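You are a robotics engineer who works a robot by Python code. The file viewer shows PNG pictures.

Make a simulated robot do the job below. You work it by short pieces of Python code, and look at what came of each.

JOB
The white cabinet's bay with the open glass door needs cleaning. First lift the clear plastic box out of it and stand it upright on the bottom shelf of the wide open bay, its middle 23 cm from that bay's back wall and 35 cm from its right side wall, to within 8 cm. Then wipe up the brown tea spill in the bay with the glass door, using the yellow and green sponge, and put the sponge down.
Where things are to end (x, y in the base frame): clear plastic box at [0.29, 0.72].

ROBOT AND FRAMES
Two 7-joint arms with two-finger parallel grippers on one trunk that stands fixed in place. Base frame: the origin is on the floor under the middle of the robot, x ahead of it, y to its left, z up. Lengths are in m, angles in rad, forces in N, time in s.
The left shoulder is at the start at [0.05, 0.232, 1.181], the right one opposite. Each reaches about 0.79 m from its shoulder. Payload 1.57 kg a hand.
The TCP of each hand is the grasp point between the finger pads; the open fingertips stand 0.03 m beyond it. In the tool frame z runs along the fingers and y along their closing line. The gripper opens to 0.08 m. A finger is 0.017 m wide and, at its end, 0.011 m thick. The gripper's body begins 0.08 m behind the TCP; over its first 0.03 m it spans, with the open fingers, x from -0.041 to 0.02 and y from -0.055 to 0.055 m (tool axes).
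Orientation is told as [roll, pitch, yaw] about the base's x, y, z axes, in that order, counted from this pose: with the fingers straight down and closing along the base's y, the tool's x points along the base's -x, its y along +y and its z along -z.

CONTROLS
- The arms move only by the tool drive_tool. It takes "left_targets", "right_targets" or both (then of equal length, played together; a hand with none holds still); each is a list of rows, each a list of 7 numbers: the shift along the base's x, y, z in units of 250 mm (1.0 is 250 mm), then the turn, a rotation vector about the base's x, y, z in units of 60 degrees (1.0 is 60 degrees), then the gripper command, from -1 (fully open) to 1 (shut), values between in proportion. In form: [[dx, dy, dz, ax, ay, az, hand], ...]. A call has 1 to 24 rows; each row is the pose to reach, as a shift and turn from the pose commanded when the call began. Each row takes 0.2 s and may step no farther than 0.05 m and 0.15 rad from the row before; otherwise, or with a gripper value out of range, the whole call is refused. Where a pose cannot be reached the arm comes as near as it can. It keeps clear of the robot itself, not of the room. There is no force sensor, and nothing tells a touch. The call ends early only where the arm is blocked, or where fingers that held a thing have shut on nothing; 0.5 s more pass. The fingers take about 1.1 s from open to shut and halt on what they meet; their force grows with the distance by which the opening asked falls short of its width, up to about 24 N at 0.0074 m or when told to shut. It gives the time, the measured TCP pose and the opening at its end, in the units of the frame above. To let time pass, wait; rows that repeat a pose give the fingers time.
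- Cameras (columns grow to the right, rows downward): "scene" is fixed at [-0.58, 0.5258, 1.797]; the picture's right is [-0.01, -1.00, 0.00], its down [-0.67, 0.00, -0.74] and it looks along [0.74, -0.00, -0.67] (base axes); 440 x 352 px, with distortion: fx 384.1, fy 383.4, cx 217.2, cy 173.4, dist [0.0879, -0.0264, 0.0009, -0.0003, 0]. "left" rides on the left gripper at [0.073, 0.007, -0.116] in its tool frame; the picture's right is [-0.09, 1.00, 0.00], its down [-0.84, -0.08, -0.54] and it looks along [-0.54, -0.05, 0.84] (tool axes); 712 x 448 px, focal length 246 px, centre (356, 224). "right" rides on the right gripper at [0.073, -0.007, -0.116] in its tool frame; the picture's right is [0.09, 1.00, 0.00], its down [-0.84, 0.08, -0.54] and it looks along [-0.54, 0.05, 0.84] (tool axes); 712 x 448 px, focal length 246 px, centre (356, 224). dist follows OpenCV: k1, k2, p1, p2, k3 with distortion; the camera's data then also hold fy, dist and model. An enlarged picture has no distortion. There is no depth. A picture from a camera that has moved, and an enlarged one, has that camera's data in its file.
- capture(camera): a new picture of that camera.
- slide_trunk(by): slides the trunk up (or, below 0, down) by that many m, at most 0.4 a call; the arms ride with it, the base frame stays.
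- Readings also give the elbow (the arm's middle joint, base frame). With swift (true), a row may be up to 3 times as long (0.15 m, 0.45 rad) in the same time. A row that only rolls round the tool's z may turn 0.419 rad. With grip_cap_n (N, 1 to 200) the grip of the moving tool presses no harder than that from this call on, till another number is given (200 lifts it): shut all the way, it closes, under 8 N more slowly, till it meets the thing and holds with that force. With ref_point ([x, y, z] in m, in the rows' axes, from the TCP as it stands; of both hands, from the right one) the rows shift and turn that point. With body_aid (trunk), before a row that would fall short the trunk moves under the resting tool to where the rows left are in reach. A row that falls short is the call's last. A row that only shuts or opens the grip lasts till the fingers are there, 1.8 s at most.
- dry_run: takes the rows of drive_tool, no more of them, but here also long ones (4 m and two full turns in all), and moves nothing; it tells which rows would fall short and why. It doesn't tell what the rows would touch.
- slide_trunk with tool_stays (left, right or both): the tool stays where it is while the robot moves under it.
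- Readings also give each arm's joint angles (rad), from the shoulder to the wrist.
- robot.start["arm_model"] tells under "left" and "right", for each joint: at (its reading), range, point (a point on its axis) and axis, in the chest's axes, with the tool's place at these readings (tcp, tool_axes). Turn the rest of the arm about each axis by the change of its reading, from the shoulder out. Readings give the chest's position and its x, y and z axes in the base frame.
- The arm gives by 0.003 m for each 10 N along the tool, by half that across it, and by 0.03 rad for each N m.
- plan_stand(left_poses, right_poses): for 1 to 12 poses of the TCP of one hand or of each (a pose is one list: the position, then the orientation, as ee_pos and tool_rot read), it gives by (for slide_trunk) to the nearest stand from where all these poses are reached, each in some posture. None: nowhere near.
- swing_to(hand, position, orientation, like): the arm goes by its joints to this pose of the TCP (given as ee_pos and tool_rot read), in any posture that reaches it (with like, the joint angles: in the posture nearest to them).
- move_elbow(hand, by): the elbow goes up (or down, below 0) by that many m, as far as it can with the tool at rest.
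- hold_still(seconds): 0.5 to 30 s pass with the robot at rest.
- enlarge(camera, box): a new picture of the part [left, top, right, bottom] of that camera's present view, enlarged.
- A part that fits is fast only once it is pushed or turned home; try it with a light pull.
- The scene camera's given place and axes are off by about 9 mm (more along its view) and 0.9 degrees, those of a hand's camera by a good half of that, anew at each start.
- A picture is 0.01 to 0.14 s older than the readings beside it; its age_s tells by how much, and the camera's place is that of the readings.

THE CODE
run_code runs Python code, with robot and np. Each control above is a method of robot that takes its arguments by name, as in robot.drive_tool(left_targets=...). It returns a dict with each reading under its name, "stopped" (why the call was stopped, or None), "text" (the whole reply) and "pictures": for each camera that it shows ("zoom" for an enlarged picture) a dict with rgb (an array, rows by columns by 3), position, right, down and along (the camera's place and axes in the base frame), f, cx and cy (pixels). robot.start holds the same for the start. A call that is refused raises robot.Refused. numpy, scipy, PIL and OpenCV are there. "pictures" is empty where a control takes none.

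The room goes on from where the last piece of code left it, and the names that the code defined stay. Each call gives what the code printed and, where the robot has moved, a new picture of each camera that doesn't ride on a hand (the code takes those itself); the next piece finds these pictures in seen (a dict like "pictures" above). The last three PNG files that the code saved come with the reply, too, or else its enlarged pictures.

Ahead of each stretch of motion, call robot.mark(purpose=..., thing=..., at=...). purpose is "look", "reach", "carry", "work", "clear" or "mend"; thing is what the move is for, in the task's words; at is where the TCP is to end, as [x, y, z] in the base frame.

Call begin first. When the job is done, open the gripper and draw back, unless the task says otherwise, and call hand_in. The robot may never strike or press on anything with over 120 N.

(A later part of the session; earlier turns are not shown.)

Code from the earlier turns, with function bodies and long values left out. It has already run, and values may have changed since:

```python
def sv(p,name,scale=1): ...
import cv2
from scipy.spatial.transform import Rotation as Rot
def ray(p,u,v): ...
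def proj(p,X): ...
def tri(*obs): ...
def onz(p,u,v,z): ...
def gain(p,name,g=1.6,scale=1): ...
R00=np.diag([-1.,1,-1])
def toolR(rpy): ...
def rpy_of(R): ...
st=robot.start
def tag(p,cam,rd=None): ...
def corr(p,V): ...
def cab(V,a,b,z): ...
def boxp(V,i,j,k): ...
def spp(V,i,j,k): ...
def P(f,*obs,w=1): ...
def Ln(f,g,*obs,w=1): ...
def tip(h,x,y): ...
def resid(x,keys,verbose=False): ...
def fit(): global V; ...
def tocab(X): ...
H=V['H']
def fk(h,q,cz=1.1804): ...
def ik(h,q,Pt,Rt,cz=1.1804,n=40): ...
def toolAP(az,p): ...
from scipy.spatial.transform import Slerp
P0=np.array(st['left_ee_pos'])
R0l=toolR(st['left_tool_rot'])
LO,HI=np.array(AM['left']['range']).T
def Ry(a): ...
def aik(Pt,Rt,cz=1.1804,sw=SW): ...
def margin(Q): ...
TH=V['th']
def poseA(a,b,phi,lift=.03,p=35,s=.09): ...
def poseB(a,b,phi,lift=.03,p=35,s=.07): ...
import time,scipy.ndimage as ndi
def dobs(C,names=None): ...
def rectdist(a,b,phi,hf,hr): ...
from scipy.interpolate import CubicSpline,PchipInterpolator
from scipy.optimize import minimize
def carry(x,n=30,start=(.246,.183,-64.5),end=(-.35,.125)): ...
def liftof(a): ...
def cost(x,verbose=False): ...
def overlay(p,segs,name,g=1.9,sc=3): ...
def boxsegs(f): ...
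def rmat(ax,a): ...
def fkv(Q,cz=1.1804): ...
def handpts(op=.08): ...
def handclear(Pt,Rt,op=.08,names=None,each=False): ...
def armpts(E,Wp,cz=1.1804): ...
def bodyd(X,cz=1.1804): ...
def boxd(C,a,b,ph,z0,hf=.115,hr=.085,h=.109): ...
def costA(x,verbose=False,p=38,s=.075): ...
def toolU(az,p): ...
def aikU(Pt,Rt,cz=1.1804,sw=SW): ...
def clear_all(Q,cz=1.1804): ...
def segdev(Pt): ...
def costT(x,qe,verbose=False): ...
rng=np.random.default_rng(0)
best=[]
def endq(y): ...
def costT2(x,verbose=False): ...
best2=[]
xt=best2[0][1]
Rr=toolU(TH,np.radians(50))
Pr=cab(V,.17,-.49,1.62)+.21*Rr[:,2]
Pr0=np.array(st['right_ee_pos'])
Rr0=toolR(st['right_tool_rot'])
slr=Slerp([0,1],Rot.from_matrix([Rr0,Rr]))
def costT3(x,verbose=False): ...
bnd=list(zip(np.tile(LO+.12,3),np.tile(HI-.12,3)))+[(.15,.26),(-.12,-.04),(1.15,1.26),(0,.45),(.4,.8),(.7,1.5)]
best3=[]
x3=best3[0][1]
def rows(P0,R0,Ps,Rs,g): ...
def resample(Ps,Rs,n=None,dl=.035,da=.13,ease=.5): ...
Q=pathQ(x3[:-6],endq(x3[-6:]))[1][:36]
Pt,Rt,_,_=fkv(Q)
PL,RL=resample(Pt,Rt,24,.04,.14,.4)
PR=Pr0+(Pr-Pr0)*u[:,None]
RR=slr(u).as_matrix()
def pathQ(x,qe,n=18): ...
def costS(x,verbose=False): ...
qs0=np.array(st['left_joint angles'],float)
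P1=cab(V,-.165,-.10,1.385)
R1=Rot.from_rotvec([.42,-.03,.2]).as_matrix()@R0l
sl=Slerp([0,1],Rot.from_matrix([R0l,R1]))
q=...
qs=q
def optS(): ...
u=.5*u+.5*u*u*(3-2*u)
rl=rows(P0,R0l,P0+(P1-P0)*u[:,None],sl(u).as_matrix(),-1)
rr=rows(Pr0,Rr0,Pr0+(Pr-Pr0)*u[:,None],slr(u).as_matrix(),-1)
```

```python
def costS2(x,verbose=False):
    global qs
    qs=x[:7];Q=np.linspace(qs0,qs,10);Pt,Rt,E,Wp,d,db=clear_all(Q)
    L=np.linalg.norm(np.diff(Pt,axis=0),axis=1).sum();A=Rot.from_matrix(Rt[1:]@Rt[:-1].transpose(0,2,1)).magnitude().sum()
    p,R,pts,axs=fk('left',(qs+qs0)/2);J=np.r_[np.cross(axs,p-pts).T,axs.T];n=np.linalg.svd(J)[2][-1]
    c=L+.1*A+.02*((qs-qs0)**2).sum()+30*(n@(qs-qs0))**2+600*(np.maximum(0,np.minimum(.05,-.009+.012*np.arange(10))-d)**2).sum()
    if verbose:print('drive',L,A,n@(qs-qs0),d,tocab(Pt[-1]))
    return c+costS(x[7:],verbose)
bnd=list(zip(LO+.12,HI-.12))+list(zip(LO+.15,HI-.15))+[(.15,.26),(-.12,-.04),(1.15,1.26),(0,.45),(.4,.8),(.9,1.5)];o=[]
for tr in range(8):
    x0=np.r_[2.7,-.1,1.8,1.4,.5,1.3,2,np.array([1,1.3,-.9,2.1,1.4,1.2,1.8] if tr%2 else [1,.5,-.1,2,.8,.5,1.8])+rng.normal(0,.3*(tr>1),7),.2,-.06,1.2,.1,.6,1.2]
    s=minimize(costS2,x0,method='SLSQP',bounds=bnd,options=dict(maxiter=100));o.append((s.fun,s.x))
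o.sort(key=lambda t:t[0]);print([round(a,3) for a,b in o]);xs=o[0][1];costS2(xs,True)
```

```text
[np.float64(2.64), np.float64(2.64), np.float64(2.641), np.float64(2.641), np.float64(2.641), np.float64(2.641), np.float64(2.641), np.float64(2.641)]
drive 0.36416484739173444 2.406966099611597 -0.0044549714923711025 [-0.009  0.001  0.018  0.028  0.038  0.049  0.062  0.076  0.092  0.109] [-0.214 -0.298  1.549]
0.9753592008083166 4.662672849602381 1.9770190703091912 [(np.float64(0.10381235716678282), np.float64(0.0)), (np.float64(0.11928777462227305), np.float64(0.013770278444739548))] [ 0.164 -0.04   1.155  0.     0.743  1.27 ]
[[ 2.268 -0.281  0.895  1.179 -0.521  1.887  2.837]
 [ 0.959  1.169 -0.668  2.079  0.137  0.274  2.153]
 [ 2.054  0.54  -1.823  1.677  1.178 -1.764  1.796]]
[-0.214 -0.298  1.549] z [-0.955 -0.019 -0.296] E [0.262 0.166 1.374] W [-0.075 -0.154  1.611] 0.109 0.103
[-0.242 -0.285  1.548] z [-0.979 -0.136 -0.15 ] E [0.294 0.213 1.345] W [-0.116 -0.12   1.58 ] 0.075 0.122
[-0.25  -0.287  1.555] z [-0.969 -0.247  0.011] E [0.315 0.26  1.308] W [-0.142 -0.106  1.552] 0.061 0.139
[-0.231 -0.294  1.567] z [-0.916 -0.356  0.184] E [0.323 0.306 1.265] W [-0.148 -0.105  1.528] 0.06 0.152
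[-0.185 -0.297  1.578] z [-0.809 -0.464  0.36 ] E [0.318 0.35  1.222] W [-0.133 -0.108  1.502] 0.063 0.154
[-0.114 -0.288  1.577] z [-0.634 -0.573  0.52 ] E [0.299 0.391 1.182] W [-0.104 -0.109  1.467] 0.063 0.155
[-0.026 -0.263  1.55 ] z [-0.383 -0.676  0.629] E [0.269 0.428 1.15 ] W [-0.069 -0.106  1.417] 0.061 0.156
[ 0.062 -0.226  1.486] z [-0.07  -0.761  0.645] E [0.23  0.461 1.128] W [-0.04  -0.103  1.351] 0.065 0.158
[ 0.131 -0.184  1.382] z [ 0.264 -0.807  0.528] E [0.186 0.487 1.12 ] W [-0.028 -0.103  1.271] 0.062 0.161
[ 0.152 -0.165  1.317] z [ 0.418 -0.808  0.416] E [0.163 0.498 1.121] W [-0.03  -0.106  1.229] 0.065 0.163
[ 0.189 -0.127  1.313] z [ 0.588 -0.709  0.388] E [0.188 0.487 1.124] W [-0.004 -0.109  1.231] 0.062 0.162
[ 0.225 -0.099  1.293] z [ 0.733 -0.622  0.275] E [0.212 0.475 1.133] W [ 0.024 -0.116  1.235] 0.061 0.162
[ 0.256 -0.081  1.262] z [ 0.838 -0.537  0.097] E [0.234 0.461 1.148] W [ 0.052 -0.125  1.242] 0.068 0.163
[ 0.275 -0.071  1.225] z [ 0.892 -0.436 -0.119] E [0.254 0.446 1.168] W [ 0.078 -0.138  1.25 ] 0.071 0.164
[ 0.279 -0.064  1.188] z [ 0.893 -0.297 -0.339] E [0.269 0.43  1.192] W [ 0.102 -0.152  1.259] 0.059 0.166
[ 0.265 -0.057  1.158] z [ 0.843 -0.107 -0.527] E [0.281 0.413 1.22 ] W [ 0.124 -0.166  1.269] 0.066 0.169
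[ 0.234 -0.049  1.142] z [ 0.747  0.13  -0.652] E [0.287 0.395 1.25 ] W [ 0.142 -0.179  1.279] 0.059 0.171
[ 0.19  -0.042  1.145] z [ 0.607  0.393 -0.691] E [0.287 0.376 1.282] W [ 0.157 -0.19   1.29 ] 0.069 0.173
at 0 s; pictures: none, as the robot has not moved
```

```python
def costS(x,verbose=False):
    qe=endq(x[-6:])
    if qe is None:return 50+x[-5]*100
    K,Q=pathQ(x[:-6],qe,12);Pt,Rt,E,Wp,d,db=clear_all(Q)
    L=np.linalg.norm(np.diff(Pt,axis=0),axis=1).sum();A=Rot.from_matrix(Rt[1:]@Rt[:-1].transpose(0,2,1)).magnitude().sum()
    c=L+.1*A+.02*(np.diff(K,axis=0)**2).sum()+300*(np.maximum(0,.065-d)**2).sum()+300*(np.maximum(0,.06-db)**2).sum()
    ds=np.array([segdev(Pt[12*i:12*i+12]) for i in range(len(K)-1)])
    for dev,sink in ds:c+=300*max(0,dev-.12)**2+1000*max(0,sink-.015)**2
    c+=20*max(0,.25-margin(qe))**2+np.linalg.norm(x[-6:-3]-[.225,.03,1.16])+.3*(x[-3]-.445)**2+.3*(x[-2]-.7)**2
    if verbose:
        print(L,A,c,ds,x[-6:]);print(K)
        for i in range(0,len(Q),2):print(tocab(Pt[i]),'z',Rt[i][:,2],'E',E[i],'W',tocab(Wp[i]),d[i].round(3),db[i].round(3))
    return c
HI2=HI.copy();HI2[3]=2.35
bnd=list(zip(LO+.12,HI-.12))+2*list(zip(LO+.15,HI2-.15))+[(.19,.26),(-.12,-.05),(1.17,1.26),(0.1,.45),(.4,.8),(.9,1.5)];o=[]
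for tr in range(4):
    x0=np.r_[2.7,-.2,1.8,1.2,.4,1.85,2.1,np.array([1.7,0,.1,1.6,1.1,1.8,1.9,1.2,1.3,-1,2.1,1.4,.5,1.8])+rng.normal(0,.2*(tr>0),14),.2,-.06,1.2,.1,.6,1.2]
    s=minimize(costS2,x0,method='SLSQP',bounds=bnd,options=dict(maxiter=150));o.append((s.fun,s.x))
o.sort(key=lambda t:t[0]);print([round(a,3) for a,b in o]);xs3=o[0][1];costS2(xs3,True)
Pt,Rt,_,_=fkv(np.linspace(qs0,xs3[:7],30));PL,RL=resample(Pt,Rt,10)
rl=rows(Pt[0],Rt[0],PL,RL,-1);print(np.array(rl));print(robot.dry_run(left_targets=rl,right_targets=rr)['text'])
```

```text
[np.float64(2.33), np.float64(2.33), np.float64(2.33), np.float64(2.33)]
drive 0.18615249723447383 0.8861422992562599 -0.0018524183254624543 [-0.009  0.001  0.012  0.025  0.038  0.054  0.07   0.089  0.108  0.129] [-0.258 -0.158  1.499]
0.9904986071593901 5.887408925949829 2.0372105778350957 [[0.034 0.008]
 [0.074 0.   ]
 [0.099 0.015]] [ 0.19  -0.05   1.17   0.1    0.8    1.176]
[[ 2.747 -0.281  1.442  0.995  0.103  1.887  2.243]
 [ 1.24  -0.251  0.102  1.628  0.17   0.922  1.909]
 [ 1.14   1.051 -0.364  2.2    0.76  -0.666  1.981]
 [ 2.104  0.384 -1.873  1.46   1.325 -1.77   1.814]]
[-0.258 -0.158  1.499] z [-0.268  0.522 -0.81 ] E [0.159 0.17  1.448] W [-0.141 -0.196  1.669] 0.129 0.1
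[-0.27  -0.136  1.491] z [-0.513  0.576 -0.636] E [0.223 0.17  1.411] W [-0.108 -0.146  1.625] 0.097 0.104
[-0.265 -0.132  1.501] z [-0.701  0.607 -0.374] E [0.277 0.169 1.359] W [-0.07  -0.119  1.58 ] 0.074 0.104
[-0.231 -0.138  1.523] z [-0.798  0.602 -0.046] E [0.315 0.168 1.294] W [-0.024 -0.11   1.533] 0.065 0.103
[-0.166 -0.149  1.541] z [-0.776  0.552  0.304] E [0.335 0.165 1.221] W [ 0.031 -0.116  1.478] 0.071 0.098
[-0.074 -0.164  1.541] z [-0.636  0.455  0.623] E [0.335 0.163 1.144] W [ 0.088 -0.138  1.41 ] 0.093 0.075
[-0.022 -0.175  1.53 ] z [-0.528  0.389  0.755] E [0.327 0.161 1.106] W [ 0.114 -0.155  1.371] 0.11 0.062
[-0.022 -0.171  1.562] z [-0.407  0.184  0.895] E [0.334 0.228 1.098] W [ 0.066 -0.138  1.374] 0.093 0.085
[ 0.    -0.175  1.579] z [-0.215 -0.052  0.975] E [0.326 0.296 1.096] W [ 0.025 -0.135  1.375] 0.09 0.106
[ 0.04  -0.174  1.572] z [ 0.05  -0.281  0.958] E [0.304 0.36  1.099] W [-0.009 -0.14   1.37 ] 0.083 0.126
[ 0.083 -0.161  1.533] z [ 0.365 -0.444  0.818] E [0.268 0.418 1.108] W [-0.037 -0.149  1.361] 0.082 0.143
[ 0.113 -0.132  1.464] z [ 0.677 -0.483  0.555] E [0.223 0.465 1.124] W [-0.06  -0.16   1.348] 0.085 0.158
[ 0.116 -0.112  1.421] z [ 0.809 -0.443  0.387] E [0.196 0.484 1.134] W [-0.07  -0.166  1.339] 0.075 0.164
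[ 0.189 -0.095  1.355] z [ 0.884 -0.461  0.081] E [0.234 0.461 1.149] W [-0.011 -0.157  1.338] 0.065 0.163
[ 0.244 -0.1    1.28 ] z [ 0.865 -0.432 -0.256] E [0.265 0.434 1.175] W [ 0.052 -0.164  1.334] 0.082 0.164
[ 0.268 -0.105  1.211] z [ 0.781 -0.282 -0.557] E [0.288 0.405 1.211] W [ 0.109 -0.179  1.328] 0.066 0.165
[ 0.256 -0.094  1.164] z [ 0.667  0.003 -0.745] E [0.3   0.373 1.252] W [ 0.157 -0.193  1.321] 0.073 0.166
[ 0.217 -0.066  1.157] z [ 0.527  0.364 -0.768] E [0.299 0.341 1.296] W [ 0.192 -0.198  1.318] 0.096 0.165
[[-0.025  0.009  0.023  0.036  0.01   0.032 -1.   ]
 [-0.078  0.024  0.072  0.107  0.028  0.096 -1.   ]
 [-0.134  0.035  0.124  0.177  0.044  0.161 -1.   ]
 [-0.191  0.039  0.179  0.246  0.057  0.226 -1.   ]
 [-0.251  0.039  0.235  0.314  0.068  0.291 -1.   ]
 [-0.313  0.032  0.293  0.38   0.077  0.357 -1.   ]
 [-0.376  0.02   0.351  0.445  0.084  0.422 -1.   ]
 [-0.441  0.001  0.409  0.509  0.09   0.487 -1.   ]
 [-0.506 -0.023  0.466  0.571  0.094  0.553 -1.   ]
 [-0.54  -0.038  0.495  0.601  0.095  0.586 -1.   ]]
every row is in reach
at 0 s; pictures: scene
```

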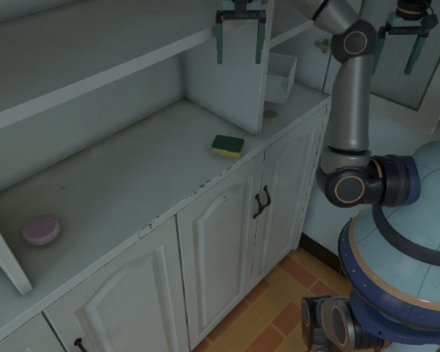

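```python
robot.mark(purpose='reach',thing='clear plastic box',at=[0.67,0.33,1.085])
rd=robot.drive_tool(left_targets=rl,right_targets=rr);print(rd['text'])
def cap(cam):
    r=robot.capture(camera=cam);return tag(r['pictures'][cam],cam,rd)
def zoom(cam,box):
    return tag(robot.enlarge(camera=cam,box=[int(b) for b in box])['pictures']['zoom'],cam,rd)
R1p=cap('right');gain(R1p,'r.png',1.8,2)
```

```text
t: 2.5
left_ee_pos: [0.1639, 0.4482, 1.4994]
left_tool_rot: [0.618, -0.094, 0.6]
left_opening: 0.0802
left_joint angles: [2.74, -0.281, 1.429, 0.995, 0.115, 1.89, 2.236]
left_elbow: [0.1589, 0.1651, 1.4468]
right_ee_pos: [0.3289, 0.0067, 1.4597]
right_tool_rot: [0.003, -0.701, 0.785]
right_opening: 0.0798
right_joint angles: [2.592, 0.293, -1.306, 1.234, -1.009, 1.651, -2.635]
right_elbow: [0.1965, -0.2982, 1.429]
left joints allow a turn about the tool's z of: [5.411, -1.047]
right joints allow a turn about the tool's z of: [5.76, -0.349]
trunk travel left (down, up): [-0.349, 0.093]
chest position: [0.0003, 0.0002, 1.1808]
chest axes: [[1.0, 0.0, 0.0], [0.0, 1.0, -0.0001], [0.0, 0.0001, 1.0]]
at 2 s; pictures: scene, r.png
```

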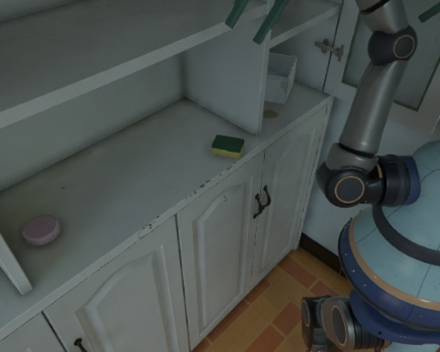

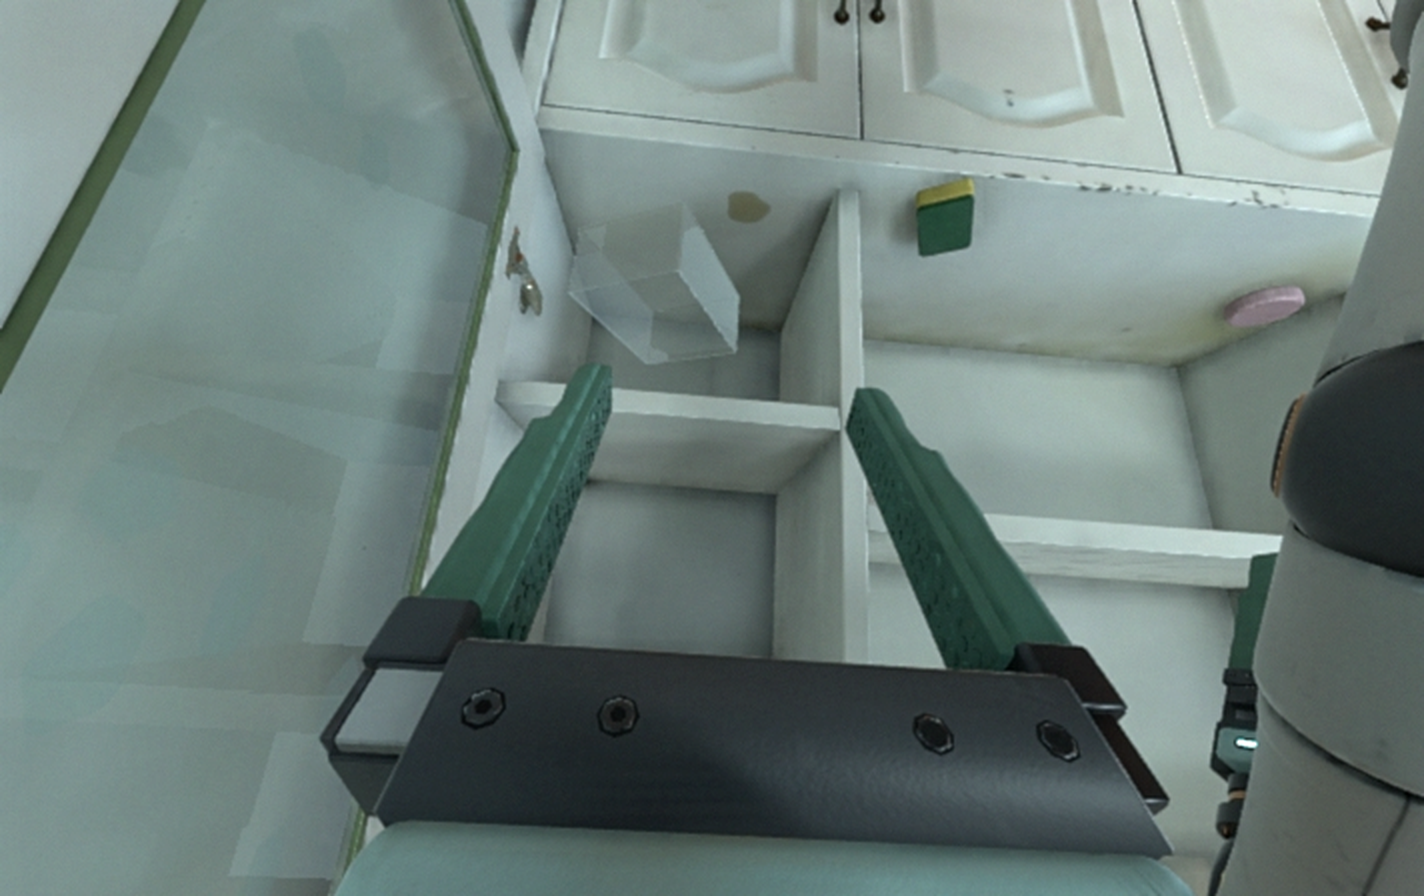

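```python
Z12=zoom('right',[255,80,445,200]);gain(Z12,'z1.png',1.9,2)
def obsegs(o):return boxsegs(lambda i,j,k:cab(V,o[i],o[2+j],o[4+k]))
overlay(R1p,boxsegs(lambda i,j,k:boxp(V,i,j,k))+obsegs((0,.028,0,.353,H,1.6))+obsegs((.028,.392,0,.353,1.294,1.319))+obsegs((-.78,0,0,.353,1.399,1.426))+boxsegs(lambda i,j,k:spp(V,2*i-1,2*j-1,k)),'z2.png',1.8,2)
L1p=cap('left');gain(L1p,'z3.png',1.8,2)
```

```text
at 2 s; pictures: z1.png, z2.png, z3.png
```

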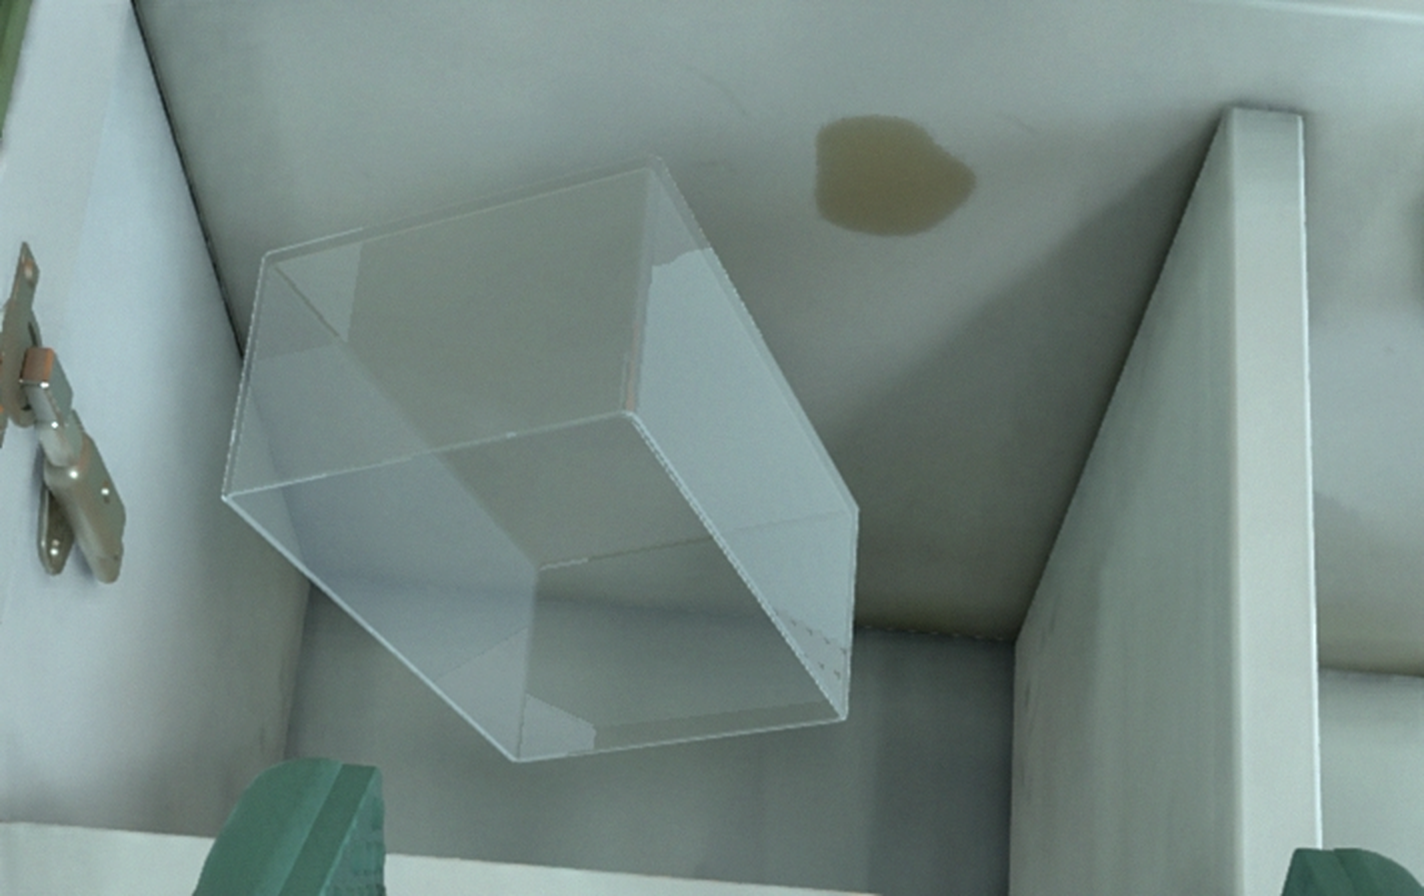

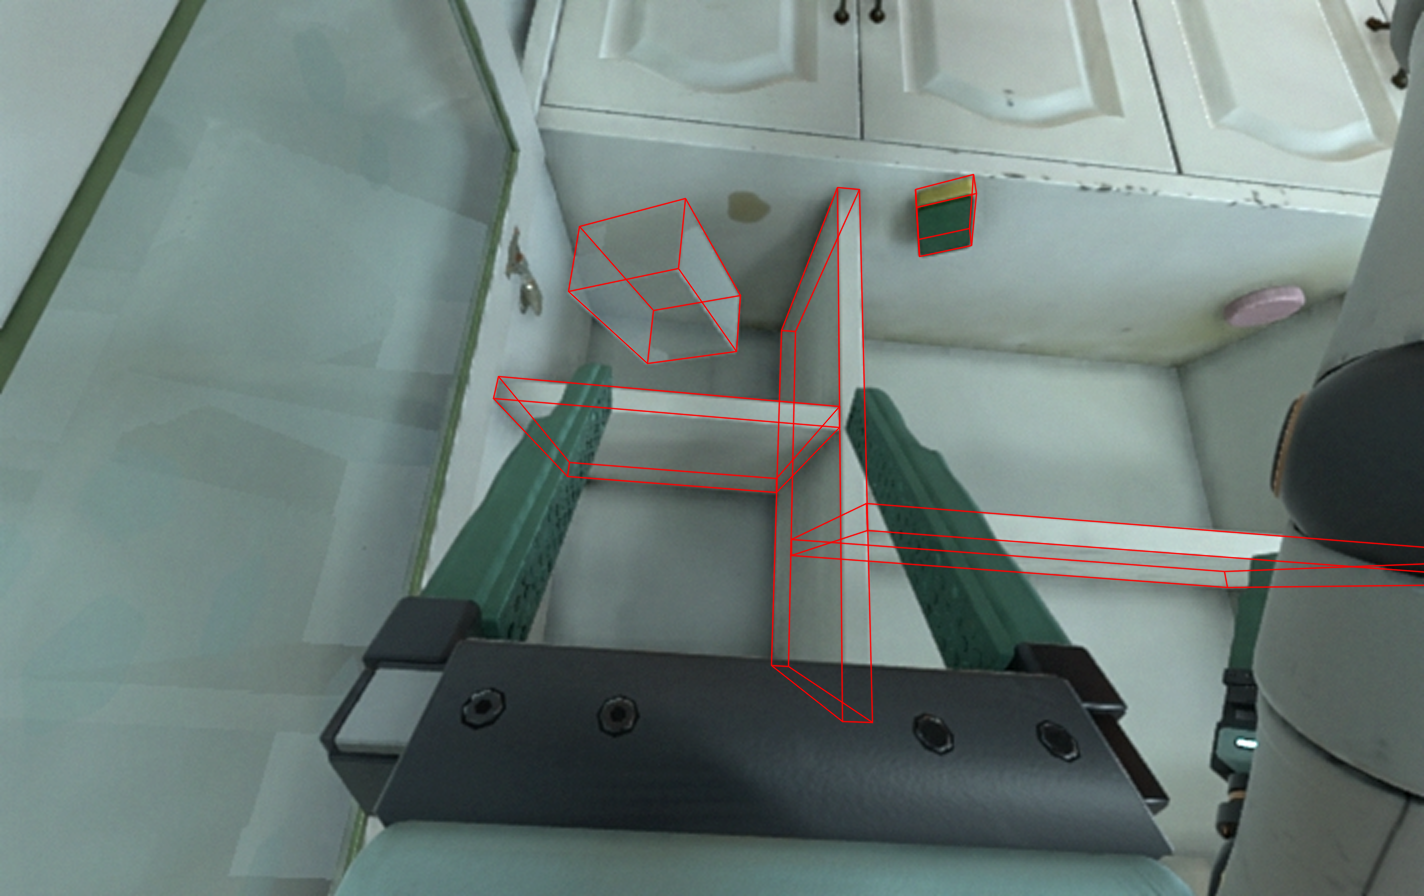

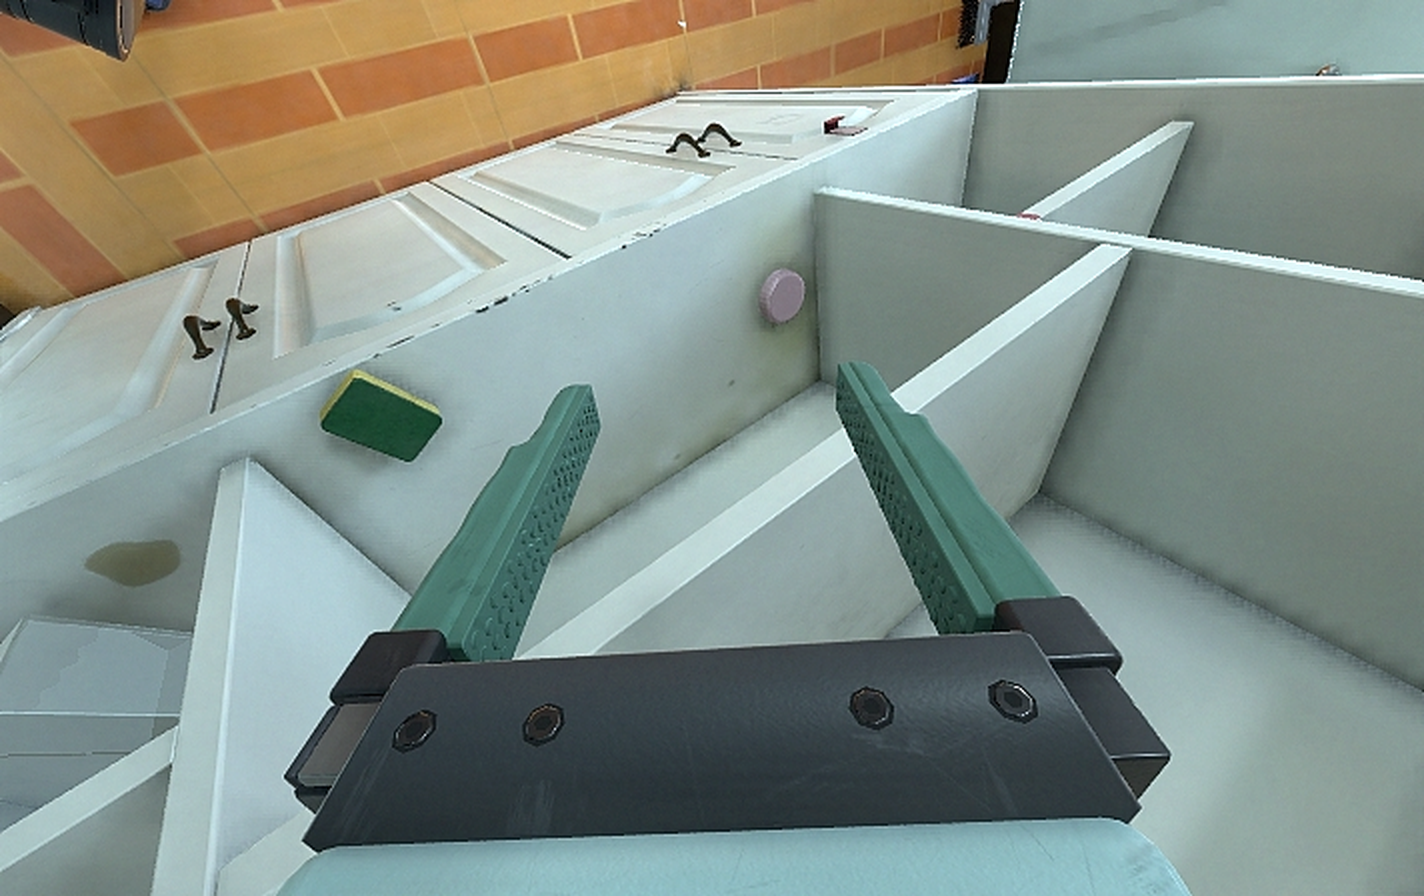

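```python
P(lambda V:boxp(V,0,0,0),(Z12,660,152,2),(L1p,25,616,2));P(lambda V:boxp(V,0,0,1),(Z12,632,409,2))
P(lambda V:boxp(V,1,0,0),(Z12,263,252,2));P(lambda V:boxp(V,1,0,1),(Z12,219,497,2))
P(lambda V:boxp(V,0,1,0),(Z12,861,508,2));P(lambda V:boxp(V,0,1,1),(Z12,849,720,2));P(lambda V:boxp(V,1,1,1),(Z12,514,763,2))
P(lambda V:cab(V,0,0,V['H']),(Z12,1303,113,2),(L1p,249,457,2));P(lambda V:cab(V,V['td'],0,V['H']),(Z12,1227,106,2),(L1p,220,469,2))
P(lambda V:cab(V,V['td'],V['D'],V['H']),(Z12,1016,641,2));P(lambda V:cab(V,V['W'],V['D'],V['H']),(Z12,311,584,2))
P(lambda V:cab(V,-V['WL'],V['D'],V['H']),(R1p,1177,367,2),(L1p,820,380,2));P(lambda V:cab(V,-V['WL'],0,V['H']),(L1p,816,192,2))
P(lambda V:cab(V,V['td'],V['bs'],V['zs0']),(R1p,839,407,2));P(lambda V:cab(V,V['td'],V['bs'],V['zs1']),(R1p,839,428,2))
P(lambda V:cab(V,-V['WL'],V['bw'],V['zw1']),(L1p,1134,249,2));P(lambda V:cab(V,-V['WL'],V['bw'],V['zw0']),(L1p,1103,243,2))
P(lambda V:cab(V,V['ga'],V['gb'],V['gzz']),(R1p,861,139,2),(L1p,212,412,2))
P(lambda V:spp(V,1,1,1),(L1p,412,464,2),w=.6);P(lambda V:spp(V,1,-1,1),(L1p,317,421,2),w=.6);P(lambda V:spp(V,-1,-1,1),(L1p,355,375,2),w=.6);P(lambda V:spp(V,-1,1,1),(L1p,445,419,2),w=.6)
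fit();H=V['H'];TH=V['th']
qs=np.array(rd['left_joint angles']);qe=endq(xs3[-6:]);K,Q=pathQ(xs3[7:-6],qe,20);Pt,Rt,E,Wp,d,db=clear_all(Q)
hp=handpts();X=Pt[:,None]+np.einsum('nij,kj->nki',Rt,hp[:,:3]);XR=np.array(rd['right_ee_pos'])+hp[:,:3]@toolR(rd['right_tool_rot']).T
print('clear',d.min(),db.min(),(np.linalg.norm(X[:,:,None]-XR,axis=-1)-hp[:,3][:,None]-hp[:,3]).min());print(K)
```

```text
11 p right 38 138 [0.5 2.2]
68 l left 712 189 [-3.1]
69 l left 535 296 [3.2]
125 p right 156 292 [-0.2 -2.3]
128 p left 408 96 [-2.3 -0.4]
133 p right 430 70 [ 2.2 -0.5]
136 p left 158 210 [-0.7  3.9]
51.07370032361823 Ox=0.4567±0.0007, Oy=0.3785±0.0007, H=1.0010±0.0014, th=0.7877±0.0018, td=0.0273±0.0006, D=0.3534±0.0015, fr=0.0407±0.0006, W=0.3916±0.0014, zs0=1.2957±0.0010, zs1=1.3203±0.0010, bs=0.0011±0.0013, zw0=1.3999±0.0011, zw1=1.4266±0.0011, bw=0.0017±0.0010, WL=0.7813±0.0022, gx=0.4850±0.0016, gy=-0.1400±0.0018, gz=1.0692±0.0020, dx=0.4414±0.0014, dy=-0.1862±0.0021, dz=1.0038±0.0023, bx=0.6428±0.0011, by=0.2561±0.0010, byaw=-0.3378±0.0045, bL=0.1695±0.0011, bW=0.2270±0.0020, bh=0.1086±0.0007, sx=0.3849±0.0009, sy=0.4755±0.0010, syaw=-0.3035±0.0093, sL=0.0641±0.0010, sW=0.0955±0.0012, sh=0.0278±0.0013, ga=0.0072±0.0008, gzz=0.9603±0.0018, gb=-0.0378±0.0011, hx=0.7309±0.0020, hy=0.0994±0.0015, scenex=0.0025±0.0028, sceney=0.0007±0.0021, scenez=0.0126±0.0028, scenea=-0.0184±0.0018, sceneb=0.0056±0.0023, scenec=0.0071±0.0015, leftx=0.0003±0.0006, lefty=0.0012±0.0005, leftz=-0.0027±0.0010, lefta=0.0084±0.0016, leftb=0.0003±0.0019, leftc=-0.0028±0.0015, rightx=-0.0065±0.0006, righty=-0.0030±0.0006, rightz=-0.0035±0.0008, righta=-0.0091±0.0016, rightb=-0.0061±0.0019, rightc=-0.0039±0.0014
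clear 0.06410913339765477 0.06246407383519921 0.07560256475954347
[[ 2.74  -0.281  1.429  0.995  0.115  1.89   2.236]
 [ 1.24  -0.251  0.102  1.628  0.17   0.922  1.909]
 [ 1.14   1.051 -0.364  2.2    0.76  -0.666  1.981]
 [ 2.105  0.385 -1.873  1.464  1.325 -1.77   1.816]]
at 2 s; pictures: none, as the robot has not moved
```

```python
robot.mark(purpose='reach',thing='clear plastic box',at=[0.67,0.33,1.085])
for qk in K[1:]:
    p,R,_,_=fkv(qk,1.1808)
    rd=robot.swing_to(hand='left',position=[float(v) for v in p[0]],orientation=[float(v) for v in rpy_of(R[0])],like=[float(v) for v in qk])
    print(rd['t'],rd['stopped'],rd['left_joint angles'],rd['left_ee_pos'],p[0],rd['chest position'])
    if rd['stopped'] or np.abs(np.array(rd['left_joint angles'])-qk).max()>.12:print('OFF');break
print(rd['text'])
L2p=cap('left');R2p=cap('right');overlay(L2p,boxsegs(lambda i,j,k:boxp(V,i,j,k)),'l.png',1.8,2);gain(R2p,'r.png',1.8,2)
```

```text
Traceback (most recent call last):
  File "code23", line 5, in <module>
    rd=robot.swing_to(hand='left',position=[float(v) for v in p[0]],orientation=[float(v) for v in rpy_of(R[0])],like=[float(v) for v in qk])
Refused: it found no way there; nothing moved
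at 2 s; pictures: scene
```

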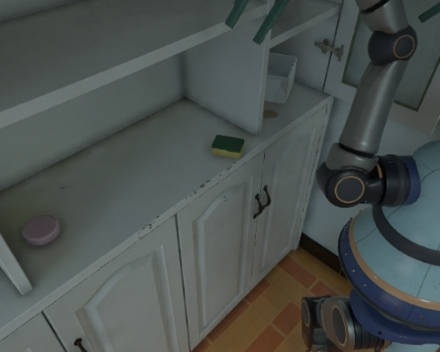

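```python
p,R,_,_=fkv(qs,1.1808);print(p,rpy_of(R[0]),rd['left_tool_rot'])
Pc=np.array(rd['left_ee_pos']);Rc=toolR(rd['left_tool_rot'])
for qk in K[1:]:
    p,R,_,_=fkv(qk,1.1808);pose=[float(v) for v in np.r_[p[0],rpy_of(R[0])]];print(np.array(pose))
    print(' ',robot.plan_stand(left_poses=[pose])['text']);print(' ',robot.dry_run(left_targets=rows(Pc,Rc,p,R,-1))['text'])
Pt,Rt,_,_=fkv(np.linspace(K[0],K[1],21)[1:],1.1808);print(robot.dry_run(left_targets=rows(Pc,Rc,Pt,Rt,-1))['text'])
```

```text
[[0.164 0.448 1.499]] [ 0.617 -0.093  0.603] [0.618, -0.094, 0.6]
[0.318 0.27  1.53  2.426 0.001 0.937]
  by: 0.0
  every row is in reach
[ 0.46   0.217  1.421 -1.995 -0.351  1.223]
  by: 0.0
  left hand would fall short: row 1 (row 1: joint 1, 6 at its end (1 is at the shoulder); short by 0.348 m and 2.286 rad; another posture of the arm reaches the last pose; with body_aid the robot looks for a place from which the rows are in reach)
[ 0.556  0.209  1.17   0.    -0.771  0.888]
  by: 0.0
  left hand would fall short: row 1 (row 1: the arm would meet the robot's body; short by 0.448 m and 0.681 rad; another posture of the arm reaches the last pose; with body_aid the robot looks for a place from which the rows are in reach)
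every row is in reach
at 2 s; pictures: scene
```

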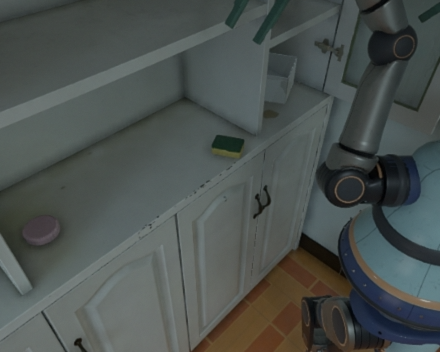

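```python
def fkj(q,cz=1.1808):
    c,s=np.cos(q),np.sin(q);S=np.array([.0502,.2323,cz])
    Y=lambda i:np.array([[c[i],0,-s[i]],[0,1,0],[s[i],0,c[i]]]);Z=lambda i:np.array([[c[i],-s[i],0],[s[i],c[i],0],[0,0,1]])
    R1=Y(0);R2=R1@np.array([[1,0,0],[0,c[1],-s[1]],[0,s[1],c[1]]]);R3=R2@Z(2);E=S+R3@[.02,0,-.2945];R4=R3@Y(3);W=E+R4@[-.02,0,-.2848]
    R5=R4@Z(4);R6=R5@Y(5);Rt=R6@Z(6)@R00;p=W+.21*Rt[:,2]
    ax=np.array([[0,-1,0],R1[:,0],R2[:,2],-R3[:,1],R4[:,2],-R5[:,1],R6[:,2]]);pt=np.array([S,S,S,E,W,W,W])
    return p,Rt,np.r_[np.cross(ax,p-pt).T,.3*ax.T]
def ik2(q,Pt,Rt,n=15,mg=.02):
    q=np.array(q,float)
    for it in range(n):
        p,R,J=fkj(q);e=np.r_[Pt-p,.3*cv2.Rodrigues(Rt@R.T)[0].ravel()]
        if np.linalg.norm(e)<2e-5:break
        w=np.ones(7);d0=np.zeros(7)
        for _ in range(4):
            dq=d0+w*(J.T@np.linalg.solve((J*w)@J.T+1e-5*np.eye(6),e-J@d0));cl=np.clip(q+dq,LO+mg,HI-mg)-q
            bad=(np.abs(cl-dq)>1e-9)&(w>0)
            if not bad.any():break
            w[bad]=0;d0[bad]=cl[bad]
        q=q+cl*min(1,.3/(np.abs(cl).max()+1e-9))
    return q,np.linalg.norm(e)
def simrows(q,Ps,Rs,sub=3):
    p,R,_=fkj(np.array(q,float));o=[];er=[]
    for Pn,Rn in zip(Ps,Rs):
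        rv=cv2.Rodrigues(Rn@R.T)[0].ravel();m=max(sub,int(np.linalg.norm(rv)/.07))
        for t in np.arange(1,m+1)/m:q,e=ik2(q,p+(Pn-p)*t,cv2.Rodrigues(rv*t)[0]@R)
        o.append(q);er.append(e);p,R=Pn,Rn
    return np.array(o),np.array(er)
Qp=np.concatenate([np.linspace(K[i],K[i+1],9)[1:] for i in range(3)]);Pt,Rt,_,_=fkv(Qp,1.1808)
Qs,er=simrows(qs,Pt,Rt);print(np.c_[Qs,er,Qp].round(2))
print(robot.dry_run(left_targets=rows(Pc,Rc,Pt,Rt,-1))['text'])
```

```text
[[ 2.62 -0.29  1.4   1.07  0.02  1.76  2.27  0.    2.55 -0.28  1.26  1.07  0.12  1.77  2.2 ]
 [ 2.5  -0.32  1.36  1.15 -0.08  1.64  2.3   0.    2.36 -0.27  1.1   1.15  0.13  1.65  2.15]
 [ 2.39 -0.37  1.32  1.23 -0.19  1.53  2.34  0.    2.18 -0.27  0.93  1.23  0.14  1.53  2.11]
 [ 2.14 -0.38  1.06  1.31 -0.13  1.4   2.27  0.    1.99 -0.27  0.77  1.31  0.14  1.41  2.07]
 [ 1.91 -0.38  0.82  1.39 -0.08  1.28  2.2   0.    1.8  -0.26  0.6   1.39  0.15  1.28  2.03]
 [ 1.69 -0.38  0.62  1.47 -0.06  1.16  2.15  0.    1.61 -0.26  0.43  1.47  0.16  1.16  1.99]
 [ 1.47 -0.38  0.42  1.55 -0.05  1.04  2.11  0.    1.43 -0.26  0.27  1.55  0.16  1.04  1.95]
 [ 1.26 -0.38  0.24  1.63 -0.06  0.91  2.08  0.    1.24 -0.25  0.1   1.63  0.17  0.92  1.91]
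 [ 1.25 -0.25  0.19  1.7  -0.09  0.71  2.17  0.    1.23 -0.09  0.04  1.7   0.24  0.72  1.92]
 [ 1.22 -0.09  0.13  1.77 -0.12  0.51  2.27  0.    1.22  0.07 -0.01  1.77  0.32  0.52  1.93]
 [ 1.2   0.1   0.03  1.84 -0.13  0.31  2.38  0.    1.2   0.24 -0.07  1.84  0.39  0.33  1.94]
 [ 1.18  0.34 -0.08  1.91 -0.11  0.12  2.48  0.    1.19  0.4  -0.13  1.91  0.46  0.13  1.95]
 [ 1.19  0.6  -0.22  1.99 -0.05 -0.06  2.57  0.    1.18  0.56 -0.19  1.99  0.54 -0.07  1.95]
 [ 1.24  0.88 -0.4   2.06  0.07 -0.21  2.62  0.    1.17  0.73 -0.25  2.06  0.61 -0.27  1.96]
 [ 1.38  1.12 -0.65  2.13  0.25 -0.34  2.59  0.    1.15  0.89 -0.31  2.13  0.69 -0.47  1.97]
 [ 1.56  1.28 -0.91  2.2   0.54 -0.49  2.4   0.    1.14  1.05 -0.36  2.2   0.76 -0.67  1.98]
 [ 1.64  1.15 -1.04  2.11  0.75 -0.61  2.25  0.    1.26  0.97 -0.55  2.11  0.83 -0.8   1.96]
 [ 1.7   1.02 -1.15  2.02  0.91 -0.76  2.13  0.    1.38  0.88 -0.74  2.02  0.9  -0.94  1.94]
 [ 1.74  0.89 -1.24  1.92  1.03 -0.93  2.04  0.    1.5   0.8  -0.93  1.92  0.97 -1.08  1.92]
 [ 1.78  0.76 -1.32  1.83  1.11 -1.11  1.96  0.    1.62  0.72 -1.12  1.83  1.04 -1.22  1.9 ]
 [ 1.82  0.65 -1.41  1.74  1.16 -1.3   1.91  0.    1.74  0.64 -1.31  1.74  1.11 -1.36  1.88]
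 [ 1.87  0.55 -1.5   1.65  1.19 -1.49  1.86  0.    1.86  0.55 -1.5   1.65  1.18 -1.49  1.86]
 [ 1.92  0.47 -1.59  1.56  1.19 -1.69  1.82  0.    1.98  0.47 -1.68  1.56  1.25 -1.63  1.84]
 [ 1.98  0.41 -1.69  1.46  1.18 -1.89  1.78  0.    2.1   0.39 -1.87  1.46  1.33 -1.77  1.82]]
left hand would fall short: row 14 (row 14: joint 6 at its end (1 is at the shoulder); short by 0.034 m and 4.451 rad; another posture of the arm reaches the last pose; with body_aid the robot looks for a place from which the rows are in reach)
at 2 s; pictures: scene
```

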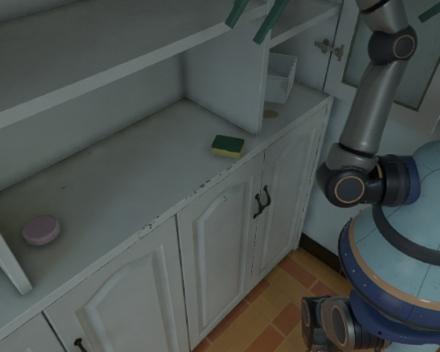

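```python
def rows(P0,R0,Ps,Rs,g):
    g=np.broadcast_to(g,len(Ps));o=[];prev=np.zeros(3)
    for p,R,gi in zip(Ps,Rs,g):
        rv=Rot.from_matrix(R@R0.T).as_rotvec();a=np.linalg.norm(rv)
        if a>1e-6:rv=min([rv*(a+k*2*np.pi)/a for k in(-1,0,1)],key=lambda v:np.linalg.norm(v-prev))
        prev=rv;o.append([float(v) for v in np.r_[(p-P0)/.25,rv/(np.pi/3),gi]])
    return o
PIT=np.radians(40);SG=.09;DG=.026
def grasp_pose():
    az=V['byaw']+np.pi/2;e2=np.array([np.cos(az),np.sin(az),0]);e1=np.array([np.sin(az),-np.cos(az),0])
    return boxp(V,0,0,1)+SG*e2+.0015*e1-[0,0,DG],toolU(az,PIT)
Pg,Rg=grasp_pose();Ppre=Pg-.115*Rg[:,2]
def pathF(x):
    qe=aikU(Ppre,Rg,1.1808,x[-1:])[0][0];Kk=np.r_[[qs],x[:-1].reshape(-1,7),[qe]]
    return Kk,CubicSpline(np.linspace(0,1,len(Kk)),Kk,bc_type='natural')(np.linspace(0,1,49))
def nullc(Q):
    Qm=(Q[1:]+Q[:-1])/2;J=np.array([fkj(q)[2] for q in Qm]);n=np.linalg.svd(J)[2][:,-1];return (n*np.diff(Q,axis=0)).sum(1)
def costF(x,verbose=False):
    Kk,Q=pathF(x);Pt,Rt,E,Wp,d,db=clear_all(Q,1.1808)
    L=np.linalg.norm(np.diff(Pt,axis=0),axis=1).sum();A=Rot.from_matrix(Rt[1:]@Rt[:-1].transpose(0,2,1)).magnitude().sum()
    need=np.minimum(.05,.018+.005*np.arange(49)[::-1])
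    X=Pt[:,None]+np.einsum('nij,kj->nki',Rt,hp[::2,:3]);dr=(np.linalg.norm(X[:,:,None]-XR[[0,5,24]],axis=-1)-hp[::2,3][:,None]-.015).min((1,2))
    nl=nullc(Q[::2])
    c=L+.15*A+.3*(np.diff(Q,axis=0)**2).sum()+300*((np.maximum(0,need-d)**2).sum()+(np.maximum(0,.06-db)**2).sum()+(np.maximum(0,.07-dr)**2).sum())+10*(np.maximum(0,.11-margin(Q))**2).sum()+30*(nl**2).sum()+100*(np.diff(Pt,2,axis=0)**2).sum()
    if verbose:print('L',L,'A',A,'null',np.abs(nl).sum(),'dr',dr.min(),'db',db.min(),'\nd',d);print(Kk)
    return c
t0=time.time()
x0=np.r_[Qs[[4,9,14,19]].ravel(),1.3];bnd=4*list(zip(LO+.1,HI2-.1))+[(.7,2.)]
s=minimize(costF,np.clip(x0,*np.array(bnd).T),method='SLSQP',bounds=bnd,options=dict(maxiter=100));xf=s.x;print(s.fun,time.time()-t0);costF(xf,True)
Kk,Q=pathF(xf);Pt,Rt,_,_=fkv(Q,1.1808);Qs2,er=simrows(qs,Pt[2::2],Rt[2::2]);print(np.c_[Qs2,er,tocab(Pt[2::2])].round(2))
print(robot.dry_run(left_targets=rows(Pc,Rc,Pt[2::2],Rt[2::2],-1))['text'])
```

```text
2.274008897539209 14.105234861373901
L 0.9515727876473024 A 5.832203563250767 null 0.08346321192544874 dr 0.1105060886757883 db 0.09702721432469404 
d [0.128 0.12  0.113 0.105 0.097 0.088 0.079 0.071 0.064 0.059 0.054 0.051 0.05  0.049 0.049 0.052 0.053 0.055 0.057 0.06  0.063 0.066 0.068 0.07  0.071 0.069
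 0.064 0.059 0.054 0.051 0.049 0.05  0.052 0.054 0.055 0.056 0.06  0.065 0.058 0.05  0.048 0.055 0.062 0.053 0.039 0.031 0.027 0.023 0.022]
[[ 2.74  -0.281  1.429  0.995  0.115  1.89   2.236]
 [ 2.333 -0.297  1.203  1.271 -0.223  1.106  2.427]
 [ 1.565 -0.168  0.655  1.944 -0.639  0.15   2.869]
 [ 0.985  0.431 -0.028  2.25  -0.323 -0.723  2.664]
 [ 1.234  0.531 -0.696  2.103  0.261 -1.716  1.984]
 [ 1.647  0.025 -1.108  0.571  0.29  -1.896  1.432]]
[[ 2.68 -0.28  1.4   1.03  0.06  1.74  2.26  0.   -0.27 -0.14  1.51]
 [ 2.61 -0.29  1.37  1.07 -0.01  1.58  2.28  0.   -0.29 -0.12  1.52]
 [ 2.53 -0.29  1.33  1.12 -0.08  1.42  2.32  0.   -0.3  -0.11  1.54]
 [ 2.43 -0.3   1.28  1.19 -0.17  1.25  2.38  0.   -0.31 -0.1   1.55]
 [ 2.32 -0.3   1.21  1.29 -0.27  1.07  2.46  0.   -0.31 -0.09  1.57]
 [ 2.18 -0.31  1.12  1.43 -0.38  0.88  2.56  0.   -0.3  -0.09  1.58]
 [ 2.03 -0.3   1.01  1.57 -0.49  0.68  2.68  0.   -0.29 -0.09  1.58]
 [ 1.86 -0.28  0.89  1.73 -0.6   0.47  2.79  0.   -0.28 -0.09  1.58]
 [ 1.68 -0.23  0.75  1.87 -0.68  0.27  2.89  0.   -0.26 -0.1   1.57]
 [ 1.5  -0.14  0.61  1.99 -0.72  0.08  2.95  0.   -0.24 -0.1   1.57]
 [ 1.33 -0.    0.46  2.08 -0.71 -0.11  2.98  0.   -0.21 -0.1   1.56]
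 [ 1.18  0.15  0.31  2.14 -0.64 -0.29  2.95  0.   -0.16 -0.1   1.56]
 [ 1.07  0.3   0.16  2.19 -0.54 -0.47  2.88  0.   -0.1  -0.1   1.55]
 [ 1.    0.44  0.01  2.23 -0.41 -0.66  2.78  0.   -0.03 -0.09  1.52]
 [ 0.98  0.54 -0.15  2.27 -0.27 -0.87  2.66  0.    0.04 -0.08  1.48]
 [ 1.02  0.61 -0.31  2.3  -0.11 -1.09  2.52  0.    0.1  -0.09  1.43]
 [ 1.08  0.63 -0.46  2.3   0.04 -1.31  2.37  0.    0.14 -0.09  1.37]
 [ 1.16  0.62 -0.59  2.25  0.17 -1.51  2.21  0.    0.17 -0.09  1.31]
 [ 1.25  0.58 -0.72  2.14  0.27 -1.68  2.06  0.    0.2  -0.08  1.27]
 [ 1.34  0.5  -0.82  1.94  0.34 -1.79  1.91  0.    0.22 -0.06  1.23]
 [ 1.42  0.41 -0.92  1.66  0.37 -1.86  1.79  0.    0.24 -0.03  1.2 ]
 [ 1.5   0.29 -1.    1.33  0.37 -1.89  1.67  0.    0.25 -0.    1.18]
 [ 1.58  0.16 -1.08  0.96  0.36 -1.9   1.56  0.    0.24  0.03  1.16]
 [ 1.66  0.03 -1.15  0.57  0.34 -1.89  1.44  0.    0.22  0.05  1.16]]
every row is in reach
at 2 s; pictures: scene
```

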